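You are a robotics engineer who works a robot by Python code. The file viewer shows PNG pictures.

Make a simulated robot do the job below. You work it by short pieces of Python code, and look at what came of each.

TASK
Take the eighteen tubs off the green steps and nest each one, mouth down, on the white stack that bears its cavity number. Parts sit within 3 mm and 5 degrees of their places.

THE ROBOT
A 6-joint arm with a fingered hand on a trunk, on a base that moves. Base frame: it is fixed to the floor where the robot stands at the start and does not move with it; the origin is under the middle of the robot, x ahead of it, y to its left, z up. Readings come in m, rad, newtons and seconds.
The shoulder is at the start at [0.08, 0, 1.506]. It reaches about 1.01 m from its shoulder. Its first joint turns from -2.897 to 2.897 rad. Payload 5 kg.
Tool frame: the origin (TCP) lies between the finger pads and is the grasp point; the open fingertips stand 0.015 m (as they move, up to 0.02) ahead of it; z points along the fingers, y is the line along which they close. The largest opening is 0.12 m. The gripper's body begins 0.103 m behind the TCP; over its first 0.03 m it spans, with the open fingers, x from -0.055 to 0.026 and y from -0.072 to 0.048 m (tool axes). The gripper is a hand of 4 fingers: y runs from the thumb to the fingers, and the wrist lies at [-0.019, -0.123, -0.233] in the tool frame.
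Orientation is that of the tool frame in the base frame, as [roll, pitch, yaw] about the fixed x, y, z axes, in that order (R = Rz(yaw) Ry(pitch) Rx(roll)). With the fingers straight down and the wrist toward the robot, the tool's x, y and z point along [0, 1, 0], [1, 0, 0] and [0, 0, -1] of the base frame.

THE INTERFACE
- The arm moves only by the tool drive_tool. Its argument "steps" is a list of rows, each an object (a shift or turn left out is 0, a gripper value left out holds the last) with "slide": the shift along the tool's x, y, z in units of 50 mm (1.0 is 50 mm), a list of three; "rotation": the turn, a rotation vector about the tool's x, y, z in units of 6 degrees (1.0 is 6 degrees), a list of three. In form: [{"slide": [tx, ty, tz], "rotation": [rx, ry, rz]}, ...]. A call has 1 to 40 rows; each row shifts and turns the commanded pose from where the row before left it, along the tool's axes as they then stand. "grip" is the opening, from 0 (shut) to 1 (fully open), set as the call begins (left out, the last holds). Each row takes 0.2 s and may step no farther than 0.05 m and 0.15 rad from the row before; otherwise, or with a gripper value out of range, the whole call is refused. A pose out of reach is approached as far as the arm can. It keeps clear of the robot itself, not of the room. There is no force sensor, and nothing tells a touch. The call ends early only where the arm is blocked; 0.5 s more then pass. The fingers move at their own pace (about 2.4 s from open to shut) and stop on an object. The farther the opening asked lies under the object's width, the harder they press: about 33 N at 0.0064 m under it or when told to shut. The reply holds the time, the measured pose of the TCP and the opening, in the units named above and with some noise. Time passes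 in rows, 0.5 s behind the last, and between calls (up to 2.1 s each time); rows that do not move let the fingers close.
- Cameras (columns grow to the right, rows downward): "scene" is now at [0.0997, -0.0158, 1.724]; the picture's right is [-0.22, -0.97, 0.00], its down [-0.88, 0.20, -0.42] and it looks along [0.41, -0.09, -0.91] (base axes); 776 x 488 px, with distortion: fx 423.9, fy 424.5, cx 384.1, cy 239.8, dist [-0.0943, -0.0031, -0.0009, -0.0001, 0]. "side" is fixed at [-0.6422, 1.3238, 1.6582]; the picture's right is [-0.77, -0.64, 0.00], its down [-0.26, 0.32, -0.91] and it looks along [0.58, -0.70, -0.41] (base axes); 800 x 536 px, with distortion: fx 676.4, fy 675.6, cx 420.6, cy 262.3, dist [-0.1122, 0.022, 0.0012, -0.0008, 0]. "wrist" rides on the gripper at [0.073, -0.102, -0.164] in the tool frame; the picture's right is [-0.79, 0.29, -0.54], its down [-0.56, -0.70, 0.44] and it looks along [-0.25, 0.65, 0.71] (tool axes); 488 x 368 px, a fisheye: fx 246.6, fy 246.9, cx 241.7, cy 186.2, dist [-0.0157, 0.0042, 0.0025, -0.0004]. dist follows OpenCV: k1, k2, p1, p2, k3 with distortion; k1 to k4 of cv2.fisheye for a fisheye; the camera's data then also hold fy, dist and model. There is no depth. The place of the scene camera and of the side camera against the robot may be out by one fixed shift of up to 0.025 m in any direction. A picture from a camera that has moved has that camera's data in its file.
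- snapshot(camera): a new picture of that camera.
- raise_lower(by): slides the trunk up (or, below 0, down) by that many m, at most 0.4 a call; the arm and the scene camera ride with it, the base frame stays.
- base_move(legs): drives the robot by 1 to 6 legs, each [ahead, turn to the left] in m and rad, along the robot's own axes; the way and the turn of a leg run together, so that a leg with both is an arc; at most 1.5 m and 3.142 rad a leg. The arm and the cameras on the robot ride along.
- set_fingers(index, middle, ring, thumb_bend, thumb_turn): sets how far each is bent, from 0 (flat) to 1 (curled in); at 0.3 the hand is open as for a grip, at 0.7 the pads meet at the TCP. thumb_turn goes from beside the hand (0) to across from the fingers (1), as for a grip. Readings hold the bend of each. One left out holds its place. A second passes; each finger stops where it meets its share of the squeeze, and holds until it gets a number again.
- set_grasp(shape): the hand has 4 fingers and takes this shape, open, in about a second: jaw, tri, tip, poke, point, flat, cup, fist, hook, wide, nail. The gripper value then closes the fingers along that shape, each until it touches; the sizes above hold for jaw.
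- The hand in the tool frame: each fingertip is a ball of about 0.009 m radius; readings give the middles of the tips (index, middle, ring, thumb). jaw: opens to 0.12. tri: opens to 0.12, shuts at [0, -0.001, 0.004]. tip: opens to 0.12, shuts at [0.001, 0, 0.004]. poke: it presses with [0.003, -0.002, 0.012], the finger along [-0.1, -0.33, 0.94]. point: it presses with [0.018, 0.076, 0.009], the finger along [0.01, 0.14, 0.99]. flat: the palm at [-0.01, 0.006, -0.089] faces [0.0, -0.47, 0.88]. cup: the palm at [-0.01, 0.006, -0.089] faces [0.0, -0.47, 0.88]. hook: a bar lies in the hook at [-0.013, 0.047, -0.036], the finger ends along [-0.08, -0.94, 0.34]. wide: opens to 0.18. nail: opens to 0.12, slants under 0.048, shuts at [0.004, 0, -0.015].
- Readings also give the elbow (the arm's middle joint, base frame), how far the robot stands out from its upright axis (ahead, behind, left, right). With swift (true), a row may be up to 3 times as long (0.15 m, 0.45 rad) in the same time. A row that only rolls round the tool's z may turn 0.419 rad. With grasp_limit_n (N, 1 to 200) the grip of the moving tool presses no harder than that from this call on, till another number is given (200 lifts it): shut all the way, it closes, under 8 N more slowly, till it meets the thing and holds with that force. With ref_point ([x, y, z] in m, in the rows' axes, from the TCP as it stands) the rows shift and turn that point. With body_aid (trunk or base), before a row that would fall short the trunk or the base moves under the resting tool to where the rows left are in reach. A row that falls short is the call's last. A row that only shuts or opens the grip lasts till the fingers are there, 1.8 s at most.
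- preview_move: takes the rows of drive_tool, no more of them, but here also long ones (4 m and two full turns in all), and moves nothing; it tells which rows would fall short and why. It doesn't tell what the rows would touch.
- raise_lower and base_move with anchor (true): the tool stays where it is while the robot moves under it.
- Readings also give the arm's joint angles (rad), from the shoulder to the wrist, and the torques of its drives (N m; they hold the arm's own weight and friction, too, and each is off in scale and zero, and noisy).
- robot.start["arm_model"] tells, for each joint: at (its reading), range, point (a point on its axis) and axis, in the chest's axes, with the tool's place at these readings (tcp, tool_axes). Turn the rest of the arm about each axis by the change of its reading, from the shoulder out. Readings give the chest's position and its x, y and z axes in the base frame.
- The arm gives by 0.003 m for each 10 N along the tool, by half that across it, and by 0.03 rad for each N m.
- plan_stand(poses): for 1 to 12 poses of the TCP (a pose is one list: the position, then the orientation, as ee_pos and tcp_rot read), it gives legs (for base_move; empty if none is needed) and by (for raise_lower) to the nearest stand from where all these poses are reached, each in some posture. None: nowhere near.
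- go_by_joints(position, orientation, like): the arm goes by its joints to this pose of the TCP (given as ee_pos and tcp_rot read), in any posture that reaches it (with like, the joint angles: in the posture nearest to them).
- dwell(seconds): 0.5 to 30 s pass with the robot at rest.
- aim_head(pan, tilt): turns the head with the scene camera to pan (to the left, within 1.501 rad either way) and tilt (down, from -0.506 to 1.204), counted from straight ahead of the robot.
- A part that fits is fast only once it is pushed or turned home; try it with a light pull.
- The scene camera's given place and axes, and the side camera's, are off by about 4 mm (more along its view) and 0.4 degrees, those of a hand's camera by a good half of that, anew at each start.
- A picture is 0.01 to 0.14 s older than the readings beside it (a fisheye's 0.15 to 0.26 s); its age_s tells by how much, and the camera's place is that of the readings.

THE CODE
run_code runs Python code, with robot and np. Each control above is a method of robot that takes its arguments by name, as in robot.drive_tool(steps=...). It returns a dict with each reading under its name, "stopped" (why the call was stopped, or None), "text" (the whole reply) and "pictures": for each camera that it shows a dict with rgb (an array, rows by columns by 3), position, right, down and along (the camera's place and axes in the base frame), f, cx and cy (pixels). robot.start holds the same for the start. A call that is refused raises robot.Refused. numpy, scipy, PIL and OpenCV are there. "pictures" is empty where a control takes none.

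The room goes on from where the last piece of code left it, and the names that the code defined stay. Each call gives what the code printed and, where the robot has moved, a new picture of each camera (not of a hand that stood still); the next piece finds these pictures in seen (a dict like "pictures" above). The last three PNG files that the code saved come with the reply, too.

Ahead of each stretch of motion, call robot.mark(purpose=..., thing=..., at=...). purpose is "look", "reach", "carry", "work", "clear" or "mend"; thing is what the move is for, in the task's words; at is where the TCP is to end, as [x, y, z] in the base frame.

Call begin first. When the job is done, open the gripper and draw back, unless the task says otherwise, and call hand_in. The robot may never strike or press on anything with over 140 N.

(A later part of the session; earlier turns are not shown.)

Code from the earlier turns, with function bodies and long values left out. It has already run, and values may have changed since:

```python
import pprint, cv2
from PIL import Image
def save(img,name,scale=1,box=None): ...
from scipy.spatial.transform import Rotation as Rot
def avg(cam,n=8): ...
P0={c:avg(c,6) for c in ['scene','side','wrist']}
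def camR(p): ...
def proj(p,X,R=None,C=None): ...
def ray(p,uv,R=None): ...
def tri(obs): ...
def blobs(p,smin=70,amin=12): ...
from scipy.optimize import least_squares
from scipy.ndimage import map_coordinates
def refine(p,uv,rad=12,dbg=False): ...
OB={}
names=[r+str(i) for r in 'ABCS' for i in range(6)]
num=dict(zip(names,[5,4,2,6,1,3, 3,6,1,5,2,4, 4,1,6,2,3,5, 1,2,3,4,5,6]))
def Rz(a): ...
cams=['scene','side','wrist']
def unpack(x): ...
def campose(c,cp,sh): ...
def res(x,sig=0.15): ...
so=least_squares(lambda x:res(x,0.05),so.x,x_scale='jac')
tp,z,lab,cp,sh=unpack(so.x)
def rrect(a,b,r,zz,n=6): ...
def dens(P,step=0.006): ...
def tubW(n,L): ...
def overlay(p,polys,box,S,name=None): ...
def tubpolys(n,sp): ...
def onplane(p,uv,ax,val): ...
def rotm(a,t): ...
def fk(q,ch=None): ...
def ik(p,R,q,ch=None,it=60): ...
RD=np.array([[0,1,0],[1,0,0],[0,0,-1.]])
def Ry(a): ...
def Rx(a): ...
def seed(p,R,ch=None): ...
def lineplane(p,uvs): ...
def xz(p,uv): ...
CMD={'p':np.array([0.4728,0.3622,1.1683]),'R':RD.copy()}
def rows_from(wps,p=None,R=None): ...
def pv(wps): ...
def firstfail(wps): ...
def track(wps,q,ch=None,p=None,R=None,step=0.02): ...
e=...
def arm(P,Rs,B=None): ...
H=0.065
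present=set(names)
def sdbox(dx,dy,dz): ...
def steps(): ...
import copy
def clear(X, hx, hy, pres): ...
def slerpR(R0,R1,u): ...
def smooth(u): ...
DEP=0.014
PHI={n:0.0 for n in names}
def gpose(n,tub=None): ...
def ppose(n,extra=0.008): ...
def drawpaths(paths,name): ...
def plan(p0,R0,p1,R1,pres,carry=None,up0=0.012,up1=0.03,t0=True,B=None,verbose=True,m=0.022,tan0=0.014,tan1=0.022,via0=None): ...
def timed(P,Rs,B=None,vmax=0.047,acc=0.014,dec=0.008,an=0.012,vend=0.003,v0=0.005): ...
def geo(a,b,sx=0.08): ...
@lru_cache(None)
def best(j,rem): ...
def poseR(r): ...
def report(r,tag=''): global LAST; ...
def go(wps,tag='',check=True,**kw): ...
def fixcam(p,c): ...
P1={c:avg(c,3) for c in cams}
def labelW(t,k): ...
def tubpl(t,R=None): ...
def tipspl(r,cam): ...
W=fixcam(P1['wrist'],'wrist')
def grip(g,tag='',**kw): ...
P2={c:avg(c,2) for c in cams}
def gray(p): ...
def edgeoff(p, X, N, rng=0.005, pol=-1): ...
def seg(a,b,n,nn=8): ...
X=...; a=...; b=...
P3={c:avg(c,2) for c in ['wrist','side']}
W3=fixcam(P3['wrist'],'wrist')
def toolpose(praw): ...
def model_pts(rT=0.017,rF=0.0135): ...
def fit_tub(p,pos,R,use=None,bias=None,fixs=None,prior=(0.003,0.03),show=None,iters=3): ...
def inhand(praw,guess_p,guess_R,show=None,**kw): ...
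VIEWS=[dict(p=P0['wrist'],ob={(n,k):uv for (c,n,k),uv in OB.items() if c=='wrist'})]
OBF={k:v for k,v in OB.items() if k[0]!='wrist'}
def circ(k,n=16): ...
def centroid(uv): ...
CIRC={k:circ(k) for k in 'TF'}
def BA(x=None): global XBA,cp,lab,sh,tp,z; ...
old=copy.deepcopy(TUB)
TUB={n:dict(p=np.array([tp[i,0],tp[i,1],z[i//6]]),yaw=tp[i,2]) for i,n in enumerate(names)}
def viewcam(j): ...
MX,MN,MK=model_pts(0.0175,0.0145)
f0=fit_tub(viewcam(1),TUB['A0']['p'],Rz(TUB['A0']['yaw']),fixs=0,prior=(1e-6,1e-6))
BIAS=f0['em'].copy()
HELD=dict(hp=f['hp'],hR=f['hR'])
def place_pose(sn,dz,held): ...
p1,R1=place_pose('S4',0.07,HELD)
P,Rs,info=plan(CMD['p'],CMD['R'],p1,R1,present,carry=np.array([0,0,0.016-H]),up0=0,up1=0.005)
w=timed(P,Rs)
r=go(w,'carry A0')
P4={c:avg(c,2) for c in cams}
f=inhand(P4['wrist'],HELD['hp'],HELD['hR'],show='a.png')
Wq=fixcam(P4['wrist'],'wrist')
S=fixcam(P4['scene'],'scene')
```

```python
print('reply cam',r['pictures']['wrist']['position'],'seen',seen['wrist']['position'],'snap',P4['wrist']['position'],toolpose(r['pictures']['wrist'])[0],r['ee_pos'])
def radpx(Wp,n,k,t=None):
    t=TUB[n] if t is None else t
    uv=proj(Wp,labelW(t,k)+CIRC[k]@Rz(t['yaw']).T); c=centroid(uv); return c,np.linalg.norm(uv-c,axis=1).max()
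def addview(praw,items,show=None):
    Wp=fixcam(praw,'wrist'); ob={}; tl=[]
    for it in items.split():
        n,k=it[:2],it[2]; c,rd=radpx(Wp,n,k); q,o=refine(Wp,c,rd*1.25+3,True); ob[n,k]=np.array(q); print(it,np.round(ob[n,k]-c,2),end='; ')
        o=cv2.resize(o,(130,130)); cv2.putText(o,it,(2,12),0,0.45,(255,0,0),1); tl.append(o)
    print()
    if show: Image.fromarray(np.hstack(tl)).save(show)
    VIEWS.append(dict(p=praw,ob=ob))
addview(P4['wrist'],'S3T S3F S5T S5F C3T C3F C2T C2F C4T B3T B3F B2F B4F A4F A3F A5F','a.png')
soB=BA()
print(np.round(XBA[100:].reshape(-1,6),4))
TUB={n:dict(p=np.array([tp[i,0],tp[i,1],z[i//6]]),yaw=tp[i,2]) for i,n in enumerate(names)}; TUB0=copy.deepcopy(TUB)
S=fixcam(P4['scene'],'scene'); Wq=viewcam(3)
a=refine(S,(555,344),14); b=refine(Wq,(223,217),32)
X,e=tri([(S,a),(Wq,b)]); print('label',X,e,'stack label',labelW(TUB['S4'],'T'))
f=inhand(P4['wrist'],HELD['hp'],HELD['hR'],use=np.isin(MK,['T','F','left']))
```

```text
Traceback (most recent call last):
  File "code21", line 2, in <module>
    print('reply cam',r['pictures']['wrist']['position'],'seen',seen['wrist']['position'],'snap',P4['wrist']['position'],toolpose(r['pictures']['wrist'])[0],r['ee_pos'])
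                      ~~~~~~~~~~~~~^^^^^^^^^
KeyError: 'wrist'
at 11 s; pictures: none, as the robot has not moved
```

```python
print('seen',seen['wrist']['position'],'snap',P4['wrist']['position'],toolpose(P4['wrist'])[0],r['ee_pos'])
def radpx(Wp,n,k,t=None):
    t=TUB[n] if t is None else t
    uv=proj(Wp,labelW(t,k)+CIRC[k]@Rz(t['yaw']).T); c=centroid(uv); return c,np.linalg.norm(uv-c,axis=1).max()
def addview(praw,items,show=None):
    Wp=fixcam(praw,'wrist'); ob={}; tl=[]
    for it in items.split():
        n,k=it[:2],it[2]; c,rd=radpx(Wp,n,k); q,o=refine(Wp,c,rd*1.25+3,True); ob[n,k]=np.array(q); print(it,np.round(ob[n,k]-c,2),end='; ')
        o=cv2.resize(o,(130,130)); cv2.putText(o,it,(2,12),0,0.45,(255,0,0),1); tl.append(o)
    print()
    if show: Image.fromarray(np.hstack(tl)).save(show)
    VIEWS.append(dict(p=praw,ob=ob))
addview(P4['wrist'],'S3T S3F S5T S5F C3T C3F C2T C2F C4T B3T B3F B2F B4F A4F A3F A5F','a.png')
soB=BA()
print(np.round(XBA[100:].reshape(-1,6),4))
TUB={n:dict(p=np.array([tp[i,0],tp[i,1],z[i//6]]),yaw=tp[i,2]) for i,n in enumerate(names)}; TUB0=copy.deepcopy(TUB)
S=fixcam(P4['scene'],'scene'); Wq=viewcam(3)
a=refine(S,(555,344),14); b=refine(Wq,(223,217),32)
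X,e=tri([(S,a),(Wq,b)]); print('label',X,e,'stack label',labelW(TUB['S4'],'T'))
f=inhand(P4['wrist'],HELD['hp'],HELD['hR'],use=np.isin(MK,['T','F','left']))
```

```text
seen [ 0.0788 -0.3076  1.1046] snap [ 0.0788 -0.3076  1.1046] [ 0.18310948 -0.37682616  0.94049756] [0.1808, -0.3786, 0.9408]
S3T [ 1.76 -0.53]; S3F [ 1.65 -0.85]; S5T [ 0.94 -1.16]; S5F [ 1.05 -1.09]; C3T [ 1.45 -0.29]; C3F [ 1.35 -0.66]; C2T [1.09 0.04]; C2F [ 1.34 -0.1 ]; C4T [ 0.86 -0.79]; B3T [ 0.82 -0.12]; B3F [ 0.85 -0.31]; B2F [ 1.27 -1.31]; B4F [ 0.65 -0.68]; A4F [ 0.49 -0.58]; A3F [ 0.58 -0.37]; A5F [ 0.38 -0.73]; 
cost 88.8 n 283 z [0.9855 0.9354 0.8849 0.8847] lab [0.025  0.0496 0.0272] wrist [ 0.      0.0002 -0.     -0.0036 -0.0039  0.0019]
stacks [[0.1799, 0.3402, 0.0014], [0.1803, 0.1603, 0.0018], [0.1807, -0.0196, 0.0016], [0.1809, -0.1994, 0.0015], [0.181, -0.3792, 0.0017], [0.1813, -0.5591, 0.0014]] sd [2.  2.  1.2] [2.1 2.1 1.2] sdz 2.0
[[ 0.0003 -0.0005  0.0003 -0.0014 -0.0012  0.0006]
 [ 0.0002  0.0002  0.0002 -0.0001 -0.0002  0.0004]
 [-0.0004  0.0003 -0.0004  0.0009  0.0006 -0.0006]
 [-0.0001  0.0001 -0.0001  0.0003  0.0006 -0.0002]]
label [ 0.18235929 -0.3534796   0.95405349] [array([-0.1,  0.1]), array([0.3, 0.1])] stack label [ 0.18099655 -0.3541684   0.88466644]
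tub [ 0.1822 -0.3784  0.9556] rot deg [ 0.33  0.14 -0.07] | in hand (base axes) mm [-0.9 -1.6 15.1] squeeze -5.2 rms 0.1 n 43 sd [0.2 0.1 0.3 0.1 0.2 0.1 0.4]
at 11 s; pictures: none, as the robot has not moved
```

```python
p=CMD['p'].copy(); R=CMD['R']
p1=p+[-0.001,-0.0005,(TUB['S4']['p'][2]+0.011)-0.955]
w=[(p+(p1-p)*u,R) for u in (0.18,0.48,0.75,0.92,1.0)]
r=go(w,'lower')
P5={c:avg(c,1) for c in ['wrist','scene']}
f=inhand(P5['wrist'],HELD['hp'],HELD['hR'],use=np.isin(MK,['T','F','left']))
print(np.round(f['tp'],4), r['joint torques'])
overlay(fixcam(P5['wrist'],'wrist'),[],(60,100,400,368),4,'a.png');
```

```text
lower (5 rows) t 12.2 stopped None pos [0.1794, -0.3786, 0.8801] err mm [-0.5 -0.9  0.6] deg [-0.08  0.14  0.01] w 0.0879 chest [-0.0008, 0.0001, 1.5057]
tub [ 0.1788 -0.3789  0.8946] rot deg [ 0.25 -0.39  0.02] | in hand (base axes) mm [-1.  -1.5 15.2] squeeze -3.8 rms 0.12 n 43 sd [0.2 0.1 0.3 0.1 0.2 0.1 0.4]
[ 0.1797 -0.3774  0.8794] [1.64, 13.64, -1.18, 7.41, 1.14, -0.17, 0.0]
at 12 s; pictures: scene, wrist, side, a.png
```

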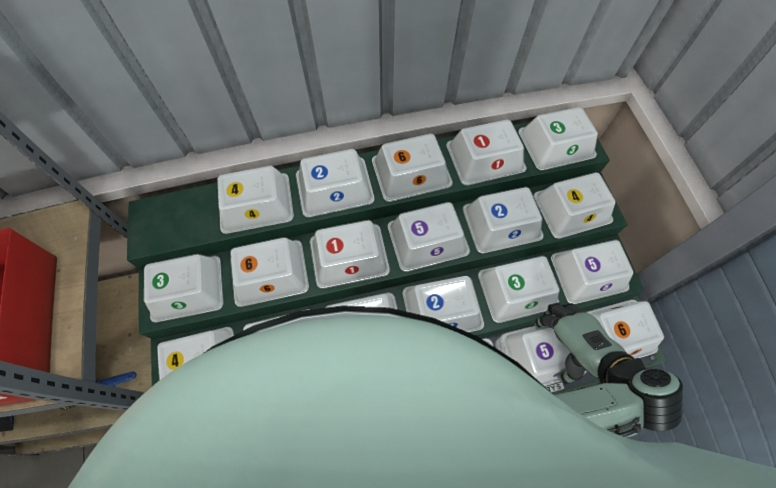

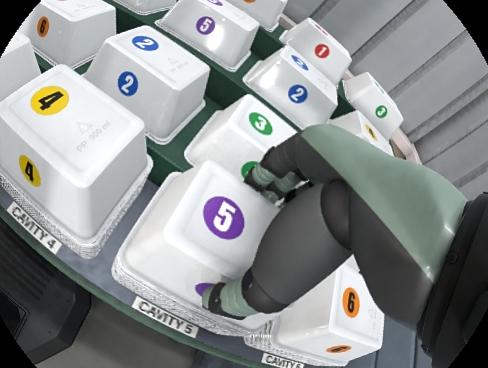

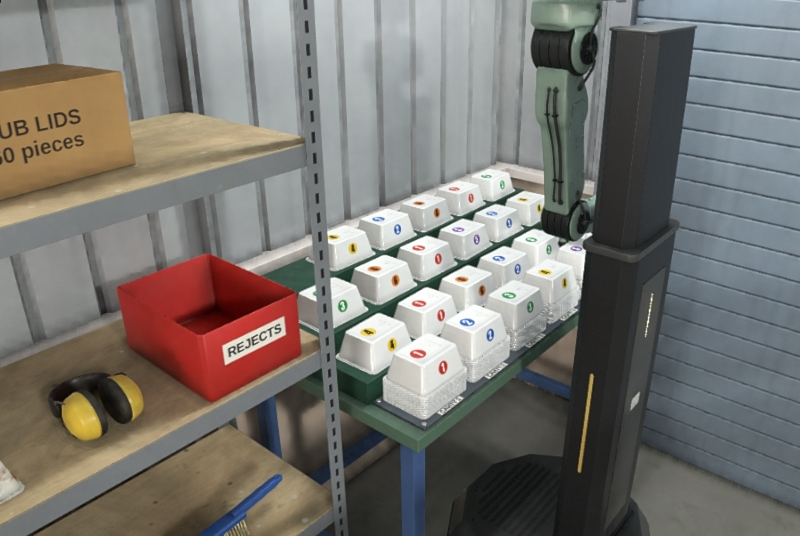

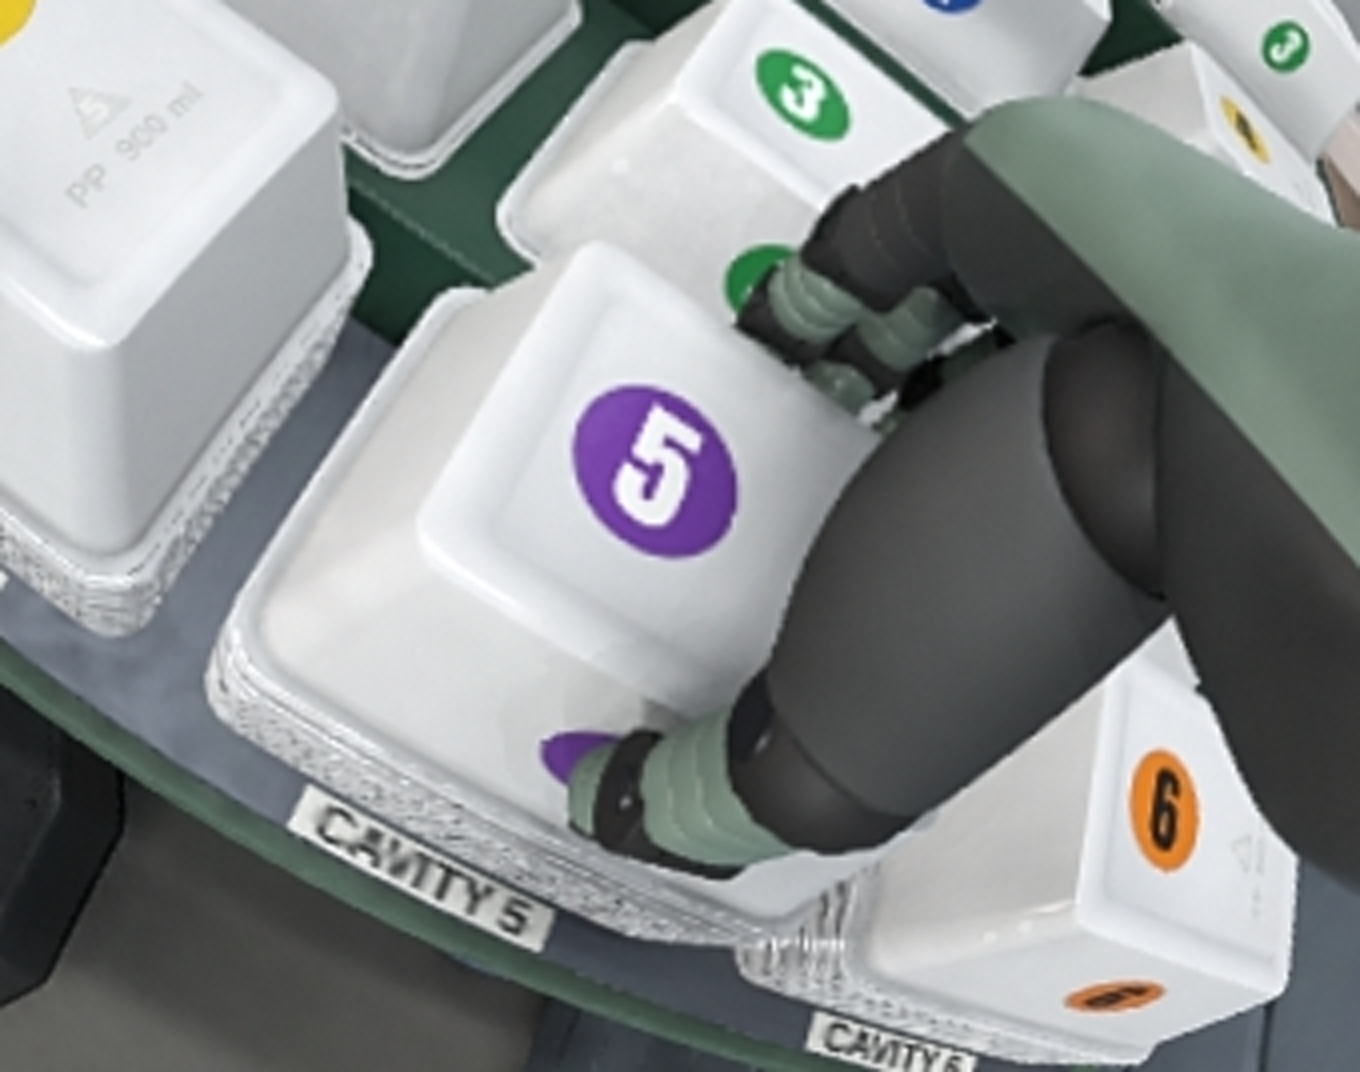

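```python
GOPEN=0.106/0.12
robot.mark(purpose='clear',thing='tub 5 on stack 5',at=CMD['p'].tolist())
r=grip(GOPEN,'open')
P6={c:avg(c,3) for c in cams}
def pnp(praw,items):
    # camera pose from known labels
    Wp=fixcam(praw,'wrist'); ob=[]
    for it in items.split():
        n,k=it[:2],it[2]; c,rd=radpx(Wp,n,k); q=refine(Wp,c,rd*1.25+3)
        if q is not None and np.linalg.norm(q-c)<4: ob.append((labelW(TUB[n],k)+CIRC[k]@Rz(TUB[n]['yaw']).T,np.array(q)))
    R0=camR(Wp)
    def rs(x): return np.r_[np.concatenate([(centroid(proj(Wp,X,Rot.from_rotvec(x[3:]).as_matrix()@R0,Wp['position']+x[:3]))-uv)/0.1 for X,uv in ob]),x[:3]/0.0012,x[3:]/0.002]
    so=least_squares(rs,np.zeros(6),x_scale=1e-3,loss='soft_l1'); x=so.x
    print('pnp',np.round(x*1e3,1),'res',np.round(np.abs(so.fun[:-6]).max()*0.1,2),len(ob))
    Wp['position']=Wp['position']+x[:3]; Wp['right'],Wp['down'],Wp['along']=(Rot.from_rotvec(x[3:]).as_matrix()@R0).T
    return Wp
Wq=pnp(P6['wrist'],'S3T S3F S5T S5F C3T C3F C2F C4T B3F B4F A4F A5F')
S=fixcam(P6['scene'],'scene'); Sd=fixcam(P6['side'],'side')
a=refine(S,(543.5,351),14); b=refine(Wq,(221,220),32); c=refine(Sd,(575.7,250.5),12)
X,e=tri([(S,a),(Wq,b),(Sd,c)]); print('label',np.round((X-labelW(TUB['S4'],'T'))*1e3,1),e)
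X,e=tri([(S,a),(Sd,c)]); X0,e0=tri([(fixcam(P0['scene'],'scene'),OB['scene','S4','T']),(fixcam(P0['side'],'side'),OB['side','S4','T'])]); print('fixed cams',np.round((X-X0)*1e3,1),e)
f=fit_tub(Wq,TUB['S4']['p']+[0,0,0.004],Rz(0),np.isin(MK,['T','F','left']),BIAS,fixs=0,show='b.png'); print(np.round((f['p']-TUB['S4']['p'])*1e3,1),np.degrees(Rot.from_matrix(f['R']).as_rotvec()),f['rms'])
overlay(Wq,[],(60,100,400,368),4,'a.png');
```

```text
open t 13.5 stopped None pos [0.1792, -0.3786, 0.8801] err mm [-0.7 -0.9  0.6] deg [-0.08  0.26  0.01] w 0.106 chest [-0.0009, -0.0, 1.5057]
   tips [[0.0085, 0.0619, 0.0054], [-0.0141, 0.0615, 0.0038], [-0.0364, 0.0623, 0.0008], [-0.0006, -0.0631, 0.0038]]
pnp [ 2.1 -0.3  1.   0.4  1.6 -0.1] res 0.24 12
label [-0.4  0.2  4.2] [array([-0. ,  0.1]), array([ 0.3, -0.3]), array([0. , 0.1])]
fixed cams [-0.2  0.1  4.7] [array([0., 0.]), array([-0.,  0.])]
[-0.1 -0.1  4.3] [ 0.33708398 -0.20052462  0.05954806] 0.09199501497807867
at 14 s; pictures: scene, wrist, side, b.png, a.png
```

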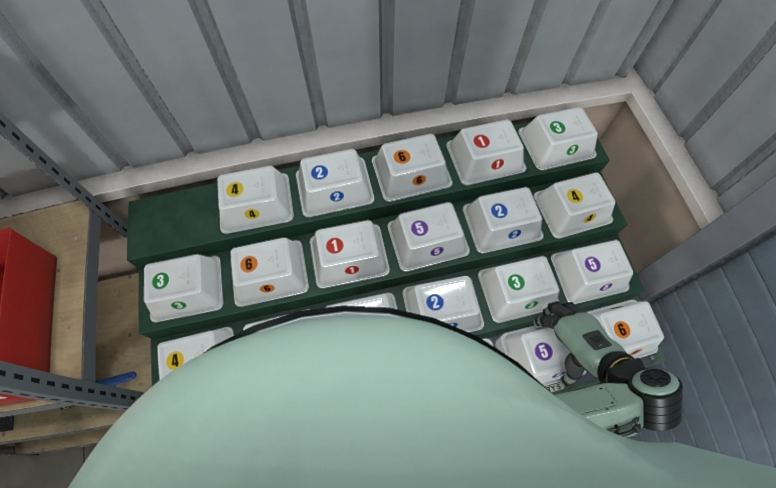

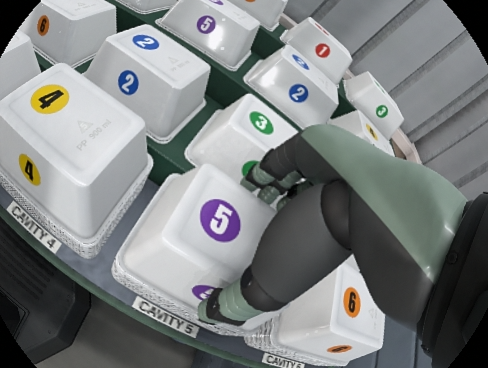

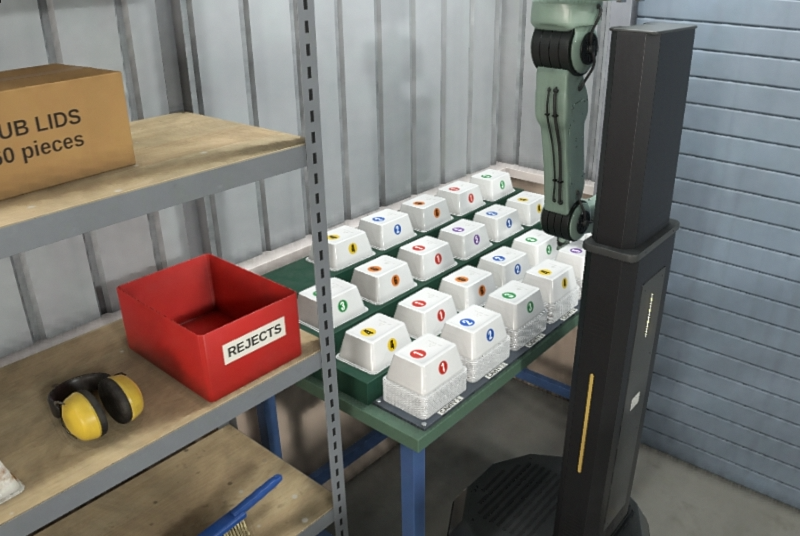

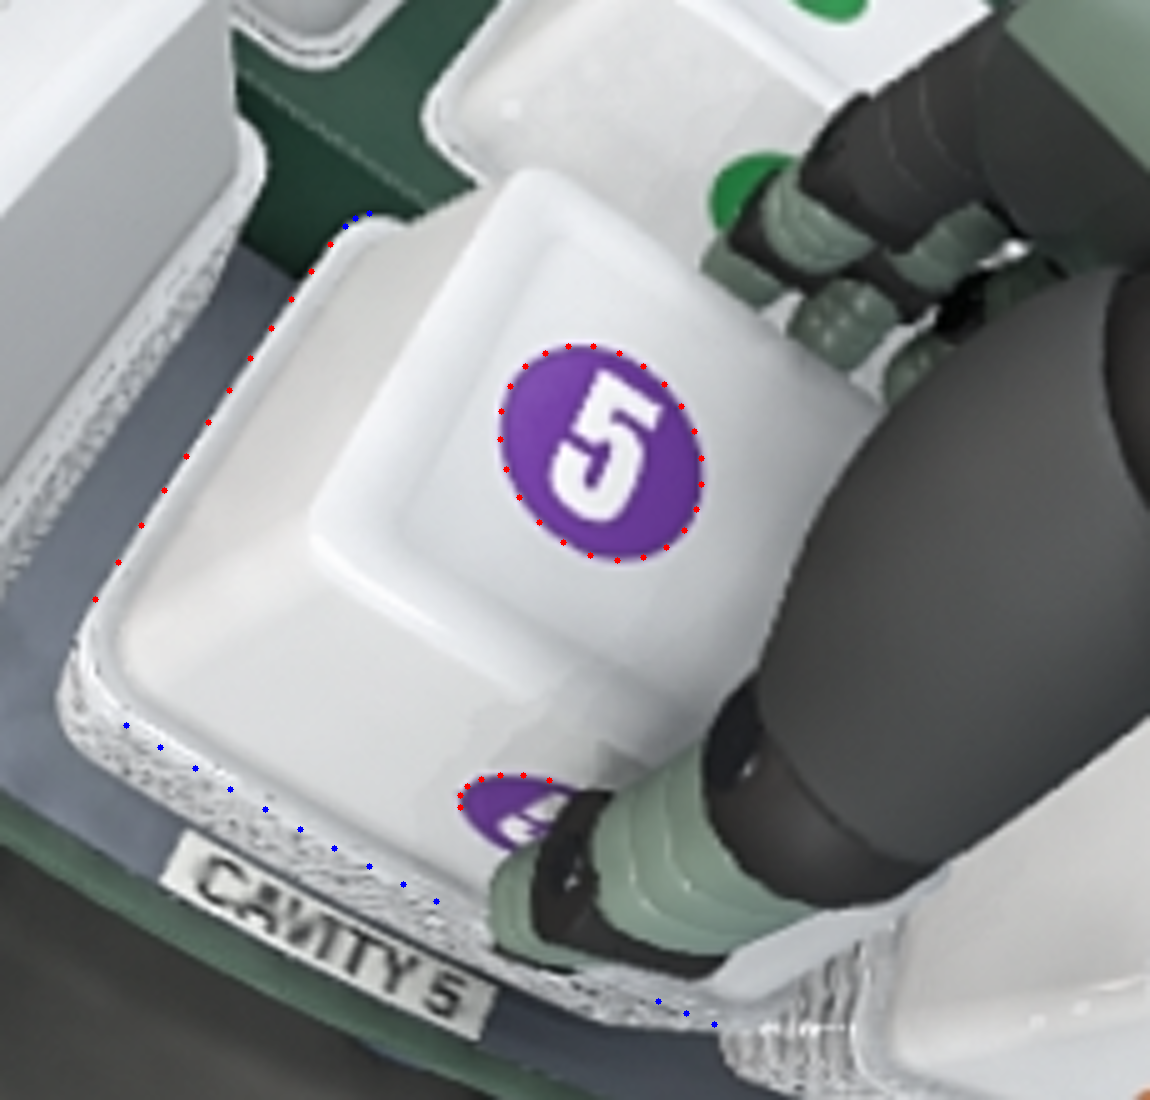

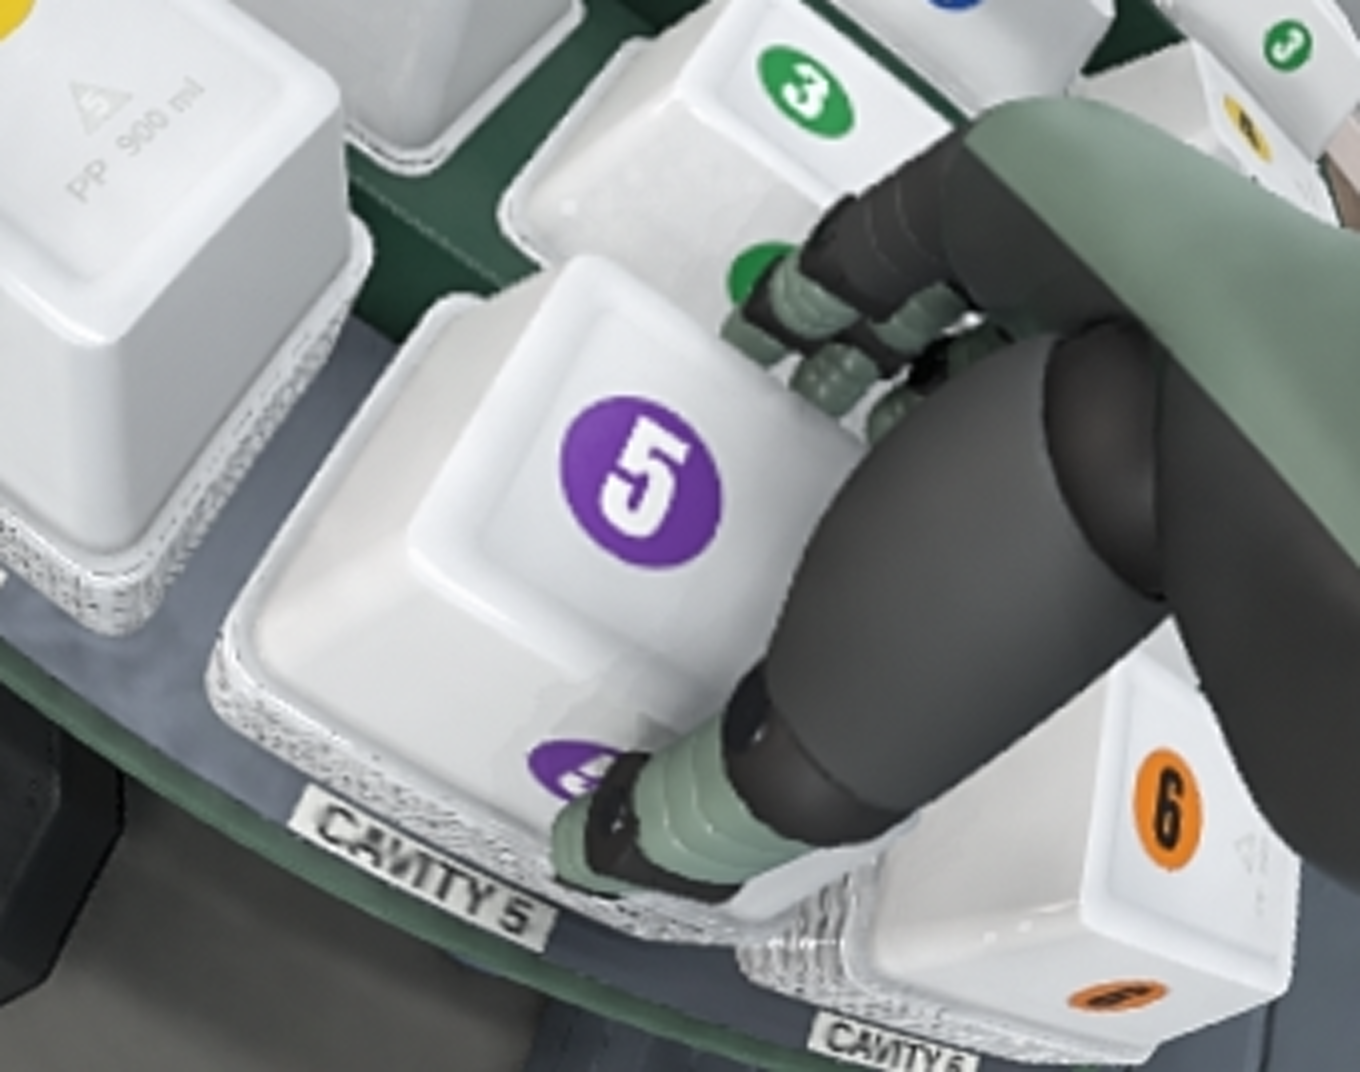

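```python
PITCH=0.0044
def restack(sn): TUB[sn]['p']=TUB[sn]['p']+[0,0,PITCH]
restack('S4')
PHI.update({'C1':0.0})
GOPEN=0.105/0.12
DEP=0.015
def gpose(n):
    t=TUB[n]; p=t['p']+[0.0008,0,-DEP]
    if n[0] in 'BC':
        xr=steps()['ABC'.index(n[0])-1][0]; p[0]=min(p[0],xr-0.0742)
    return p,Rz(t['yaw'])@Rx(np.radians(PHI[n]))@RD
def thing(n): return 'tub %d on the %s step'%(num[n],{'A':'top','B':'middle','C':'lowest'}[n[0]])
PATHS={}
def reach(n,**kw):
    p1,R1=gpose(n)
    P,Rs,info=plan(CMD['p'],CMD['R'],p1,R1,present,up0=0.012,up1=0.028,tan0=0.02,tan1=0.025,**kw); PATHS['r'+n]=(P,Rs,info)
    assert info['clr_all']>0.001 and info['q6']<1.995 and info['ex']>0.015,info
    w=timed(P,Rs)
    robot.mark(purpose='reach',thing=thing(n),at=p1.tolist())
    return go(w,'reach '+n)
def prefit(n):
    pw=avg('wrist',1); t=TUB[n]; tp_,tR=toolpose(pw)
    f=inhand(pw,tR.T@(t['p']-tp_),tR.T@Rz(t['yaw']),use=np.isin(MK,['T','F','left','near']),fixs=0)
    return f
def close(n,force=5):
    global HELD
    r=grip(0,'close '+n,grasp_limit_n=force)
    pw=avg('wrist',2); t=TUB[n]; tp_,tR=toolpose(pw)
    f=inhand(pw,tR.T@(t['p']-tp_),tR.T@Rz(t['yaw']),show='held.png')
    HELD=dict(hp=f['hp'],hR=f['hR'],n=n,f=f,w=r['grip_width'])
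    return f
r=reach('A4'); f=prefit('A4')
assert abs(f['p'][0]-f['tp'][0])<0.004
f=close('A4')
```

```text
{'len': 0.547, 'ex': 0.076, 'q6': 1.825, 'd': 0.647, 'rho': 0.402, 'clr': 0.022, 'clr_all': 0.01, 'zmax': 1.029}
reach A4 (17 rows) t 17.3 stopped None pos [0.6306, -0.3774, 0.9701] err mm [ 0.3 -0.6 -0.4] deg [-0.    0.15  0.13] w 0.1059 chest [-0.0007, -0.0001, 1.5057]
tub [ 0.6285 -0.379   0.9842] rot deg [0.18 0.07 1.7 ] | in hand (base axes) mm [-2.9 -1.5 14.5] squeeze 0.0 rms 0.11 n 53 sd [0.1 0.1 0.2 0.1 0.1 0.1 0. ]
close A4 t 18.4 stopped None pos [0.6308, -0.3776, 0.9701] err mm [ 0.5 -0.8 -0.4] deg [-0.12  0.14  0.13] w 0.0923 chest [-0.001, 0.0001, 1.5057]
   tips [[0.0074, 0.0556, 0.0052], [-0.0139, 0.0558, 0.0055], [-0.0362, 0.0528, -0.0011], [0.0008, -0.0538, 0.0038]]
tub [ 0.6289 -0.3788  0.9851] rot deg [0.19 0.17 0.28] | in hand (base axes) mm [-2.1 -1.  14.8] squeeze -1.5 rms 0.1 n 56 sd [0.2 0.1 0.3 0.1 0.1 0.1 0.2]
at 18 s; pictures: scene, wrist, side, held.png
```

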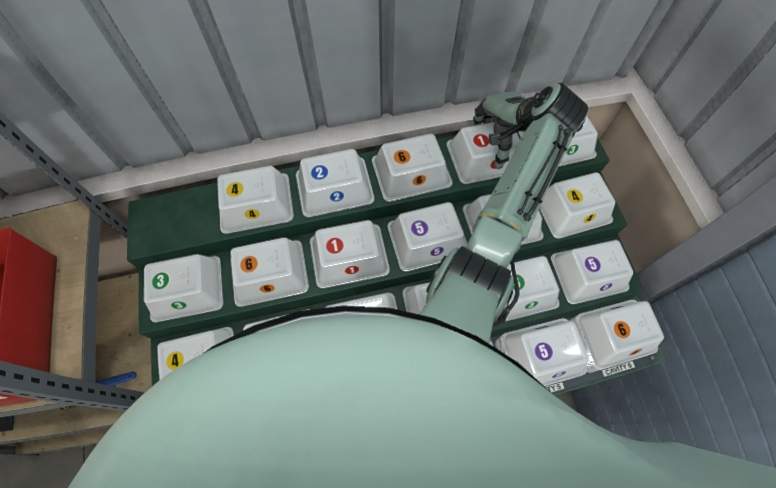

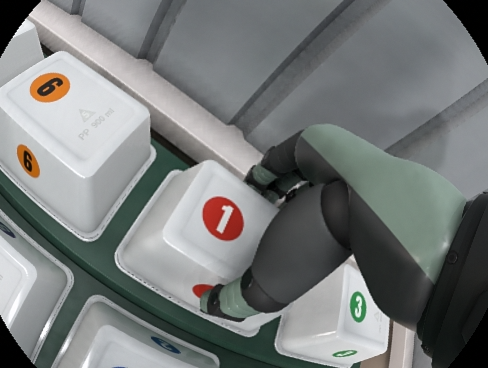

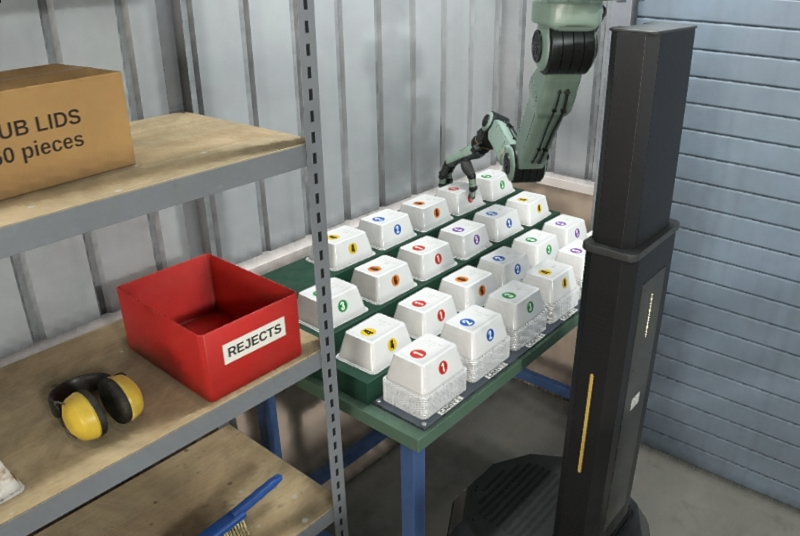

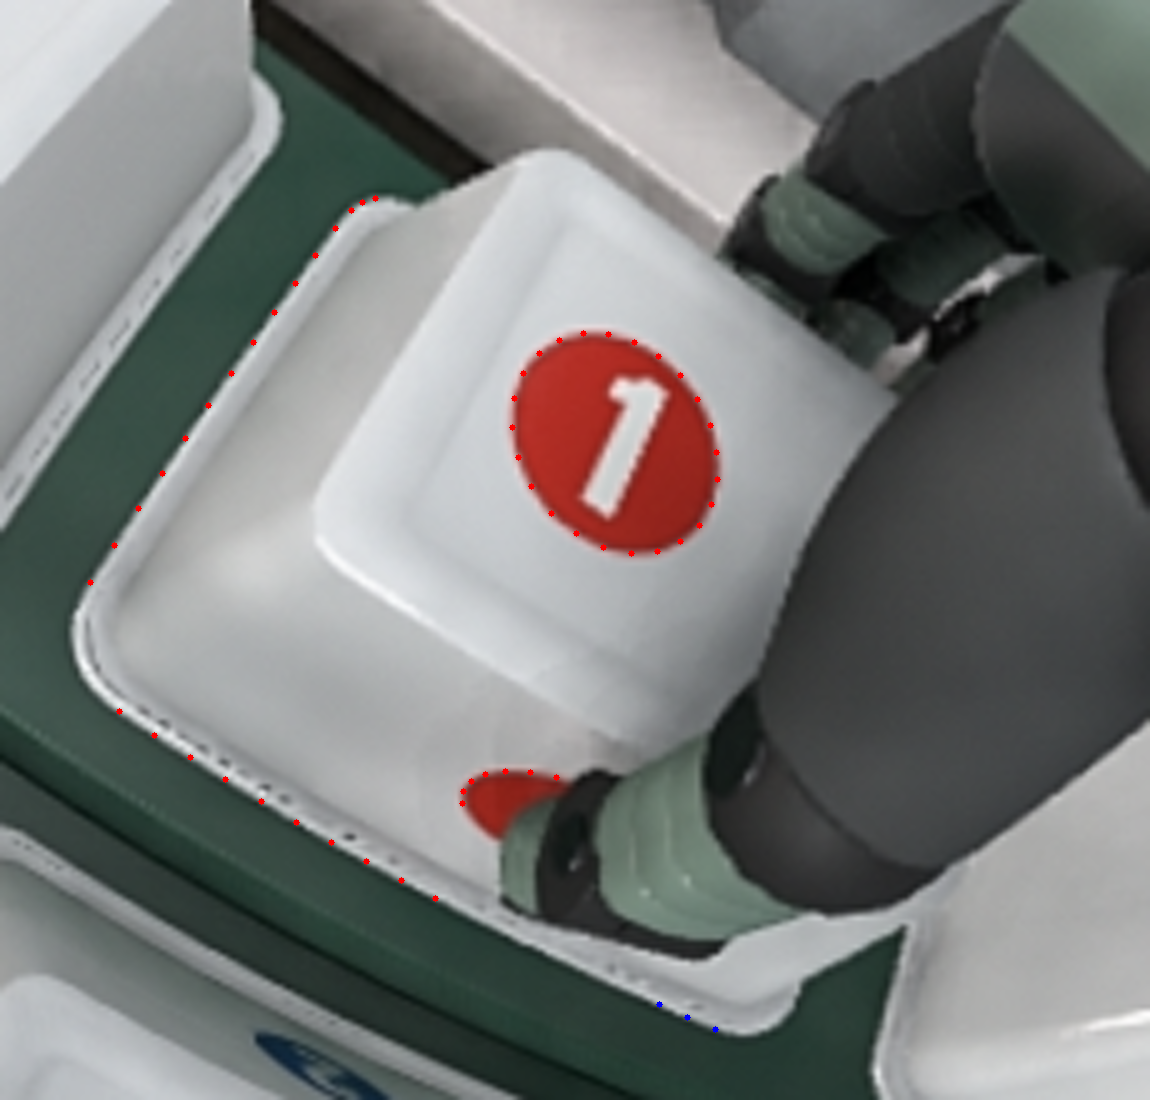

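```python
REL=0.0105
def carry(n,pre=None,up0=0.008,B=None):
    sn='S%d'%(num[n]-1); present.discard(n)
    p1,R1=place_pose(sn,REL,HELD)
    P,Rs,info=plan(CMD['p'],CMD['R'],p1,R1,present,carry=np.array([0,0,DEP-H]),up0=up0,up1=0.064,B=B); PATHS['c'+n]=(P,Rs,info)
    assert info['clr']>0.012 and info['q6']<1.995 and info['ex']>0.015,info
    w=timed(P,Rs,B)
    robot.mark(purpose='carry',thing='tub %d to stack %d'%(num[n],num[n]),at=p1.tolist())
    r=go(w,'carry '+n)
    pw=avg('wrist',1)
    f=inhand(pw,HELD['hp'],HELD['hR'],use=np.isin(MK,['T','F','left']),show='held.png')
    print('   slip mm',np.round((f['hp']-HELD['hp'])*1e3,1),'deg',np.round(np.degrees(Rot.from_matrix(f['R']@(f['tR']@HELD['hR']).T).as_rotvec()),1),'off stack mm',np.round((f['p']-TUB[sn]['p'])*1e3,1))
    return f
p1,_=place_pose('S0',REL,HELD)
robot.mark(purpose='carry',thing='tub 1 to stack 1',at=p1.tolist())
p=CMD['p'].copy()
r=go([(p+[0,0,0.004],CMD['R']),(p+[0,0,0.012],CMD['R'])],'lift'); print(r['fingertips'])
f=inhand(avg('wrist',2),HELD['hp'],HELD['hR'])
assert np.linalg.norm(f['hp']-HELD['hp'])<0.003
HELD.update(hp=f['hp'],hR=f['hR'])
f=carry('A4',up0=0)
```

```text
lift (2 rows) t 19.3 stopped None pos [0.63, -0.3762, 0.9832] err mm [-0.3  0.6  0.7] deg [-0.12  0.14  0.13] w 0.0917 chest [-0.0008, -0.0, 1.5057]
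[[0.008, 0.0552, 0.0053], [-0.0149, 0.0549, 0.005], [-0.0362, 0.0528, -0.0011], [0.0015, -0.0536, 0.0041]]
tub [ 0.6302 -0.3785  0.9969] rot deg [ 0.28  0.38 -0.3 ] | in hand (base axes) mm [-0.5 -0.8 15.2] squeeze -4.4 rms 0.09 n 56 sd [0.2 0.1 0.3 0.1 0.1 0.1 0.2]
{'len': 1.035, 'ex': 0.032, 'q6': 1.898, 'd': 0.654, 'rho': 0.238, 'clr': 0.021, 'clr_all': 0.009, 'zmax': 1.062}
carry A4 (28 rows) t 25.5 stopped None pos [0.1817, 0.3417, 0.8824] err mm [1.2 0.7 2.4] deg [-0.03  0.07  0.05] w 0.0887 chest [-0.0013, 0.0001, 1.5057]
tub [0.1789 0.3419 0.8967] rot deg [0.25 0.6  0.04] | in hand (base axes) mm [-1.  -0.7 14.1] squeeze -3.4 rms 0.11 n 43 sd [0.2 0.1 0.3 0.1 0.2 0.1 0.4]
   slip mm [ 0.1 -0.4  1. ] deg [ 0.3  0.6 -0. ] off stack mm [-1.   1.6 12. ]
at 26 s; pictures: scene, wrist, side, held.png
```

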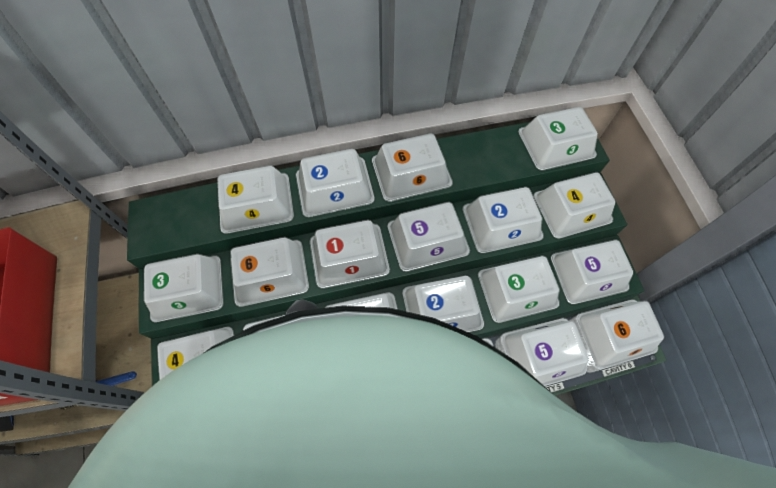

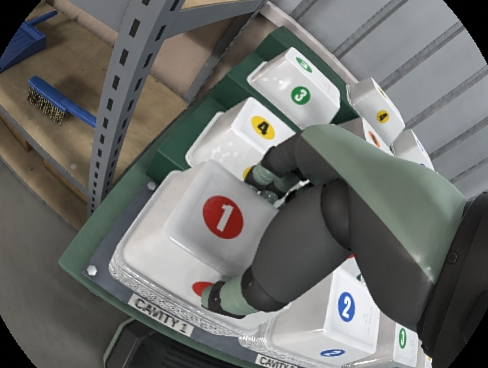

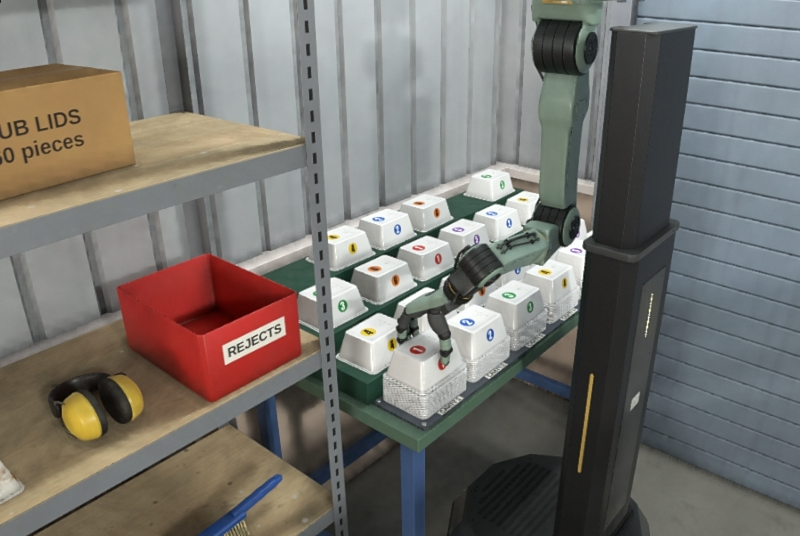

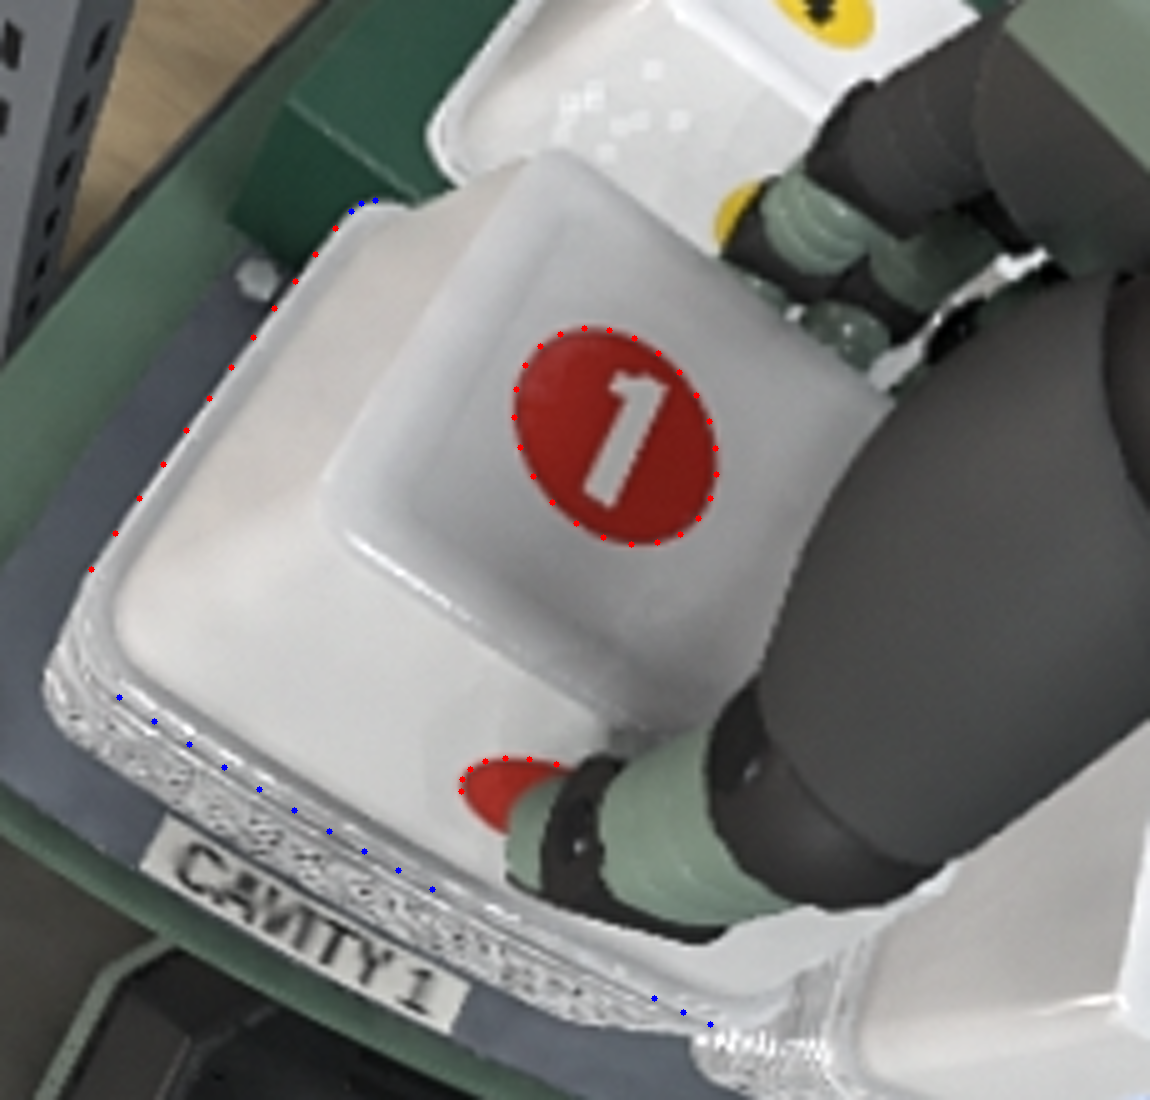

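```python
BASEOB={}
def visible_items(Wp,excl=()):
    out=[]
    for n in sorted(present):
        if n in excl: continue
        for k in 'TF':
            c,rd=radpx(Wp,n,k)
            if not(rd+4<c[0]<488-rd-4 and rd+4<c[1]<368-rd-4 and np.hypot(c[0]-242,c[1]-186)<265): continue
            u,v=np.round(c).astype(int); pt=Wp['rgb'][max(0,v-int(rd)):v+int(rd)+1,max(0,u-int(rd)):u+int(rd)+1].astype(int)
            if (pt.max(-1)-pt.min(-1)).max()<70: continue
            # area check against occlusion
            uv=proj(Wp,labelW(TUB[n],k)+1.25*CIRC[k]@Rz(TUB[n]['yaw']).T)
            g=map_coordinates(gray(Wp),[uv[:,1],uv[:,0]],order=1)
            a=cv2.contourArea(uv.astype(np.float32))
            if g.min()<95 or a<70: continue
            out.append(n+k)
    return ' '.join(out)
def release(n):
    sn='S%d'%(num[n]-1)
    robot.mark(purpose='clear',thing='tub %d on stack %d'%(num[n],num[n]),at=CMD['p'].tolist())
    r=robot.drive_tool(steps=[{}],grip=GOPEN); report(r,'open')
    return seat(sn)
def seat(sn,grow=True):
    pw=avg('wrist',2); Wq=fixcam(pw,'wrist')
    it=visible_items(Wq,[sn])
    if len(it.split())>=3: Wq=pnp(pw,it)
    exp=TUB[sn]['p']+[0,0,PITCH*grow]
    f=fit_tub(Wq,exp,Rz(TUB[sn]['yaw']),np.isin(MK,['T','F','left']),BIAS,fixs=0,show='seat.png')
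    e=(f['p']-exp)*1e3; a=np.degrees(Rot.from_matrix(f['R']@Rz(TUB[sn]['yaw']).T).as_rotvec())
    print('   SEAT',sn,'off mm',np.round(e,1),'deg',np.round(a,1),'rms',round(f['rms'],2),'n',f['wt'].sum(),'|',it)
    if grow: restack(sn)
    return e,a
def fixedcheck(ns=None,nav=3):
    out={}
    for c in ('side','scene'):
        p=fixcam(avg(c,nav),c); out[c]=p
        for sn in names[18:]:
            if ns and sn not in ns: continue
            txt=''
            for k in 'TF':
                if (c,sn,k) not in OB: continue
                uv,rd=radpx(p,sn,k); q=refine(p,uv,12)
                if q is None: continue
                t2=dict(p=TUB[sn]['p']+[0,0,0.001],yaw=TUB[sn]['yaw']); dz=radpx(p,sn,k,t2)[0]-uv
                d=np.array(q)-uv; txt+=' %s: %s px (as height %.1f mm)'%(k,np.round(d,2),d@dz/(dz@dz))
            if txt: print(c,sn,'n=%d'%round((TUB[sn]['p'][2]-TUB0[sn]['p'][2])/PITCH),txt)
    return out
e,a=release('A4')
o=fixedcheck(['S0','S4'])
save(o['side']['rgb'],'a.png',8,(370,310,500,430))
```

```text
open t 26.9 stopped None pos [0.1822, 0.3417, 0.8824] err mm [1.7 0.7 2.4] deg [-0.04  0.19  0.05] w 0.105 chest [-0.0009, 0.0003, 1.5057]
pnp [-0.4 -1.9 -1.   1.9 -0.7 -0. ] res 0.15 5
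   SEAT S0 off mm [ 0.3 -0.7 -0.8] deg [ 0.4 -0.  -0.1] rms 0.11 n 43.0 | A1F B0F B1T C0T S1T
side S0 n=1  T: [-0.31  0.21] px (as height -0.5 mm) F: [-0.76  1.9 ] px (as height -4.9 mm)
side S4 n=1  T: [0.   0.06] px (as height -0.2 mm)
scene S4 n=1  T: [0.12 0.01] px (as height 0.5 mm) F: [ 0.22 -0.17] px (as height 1.4 mm)
at 27 s; pictures: scene, wrist, side, seat.png, a.png
```

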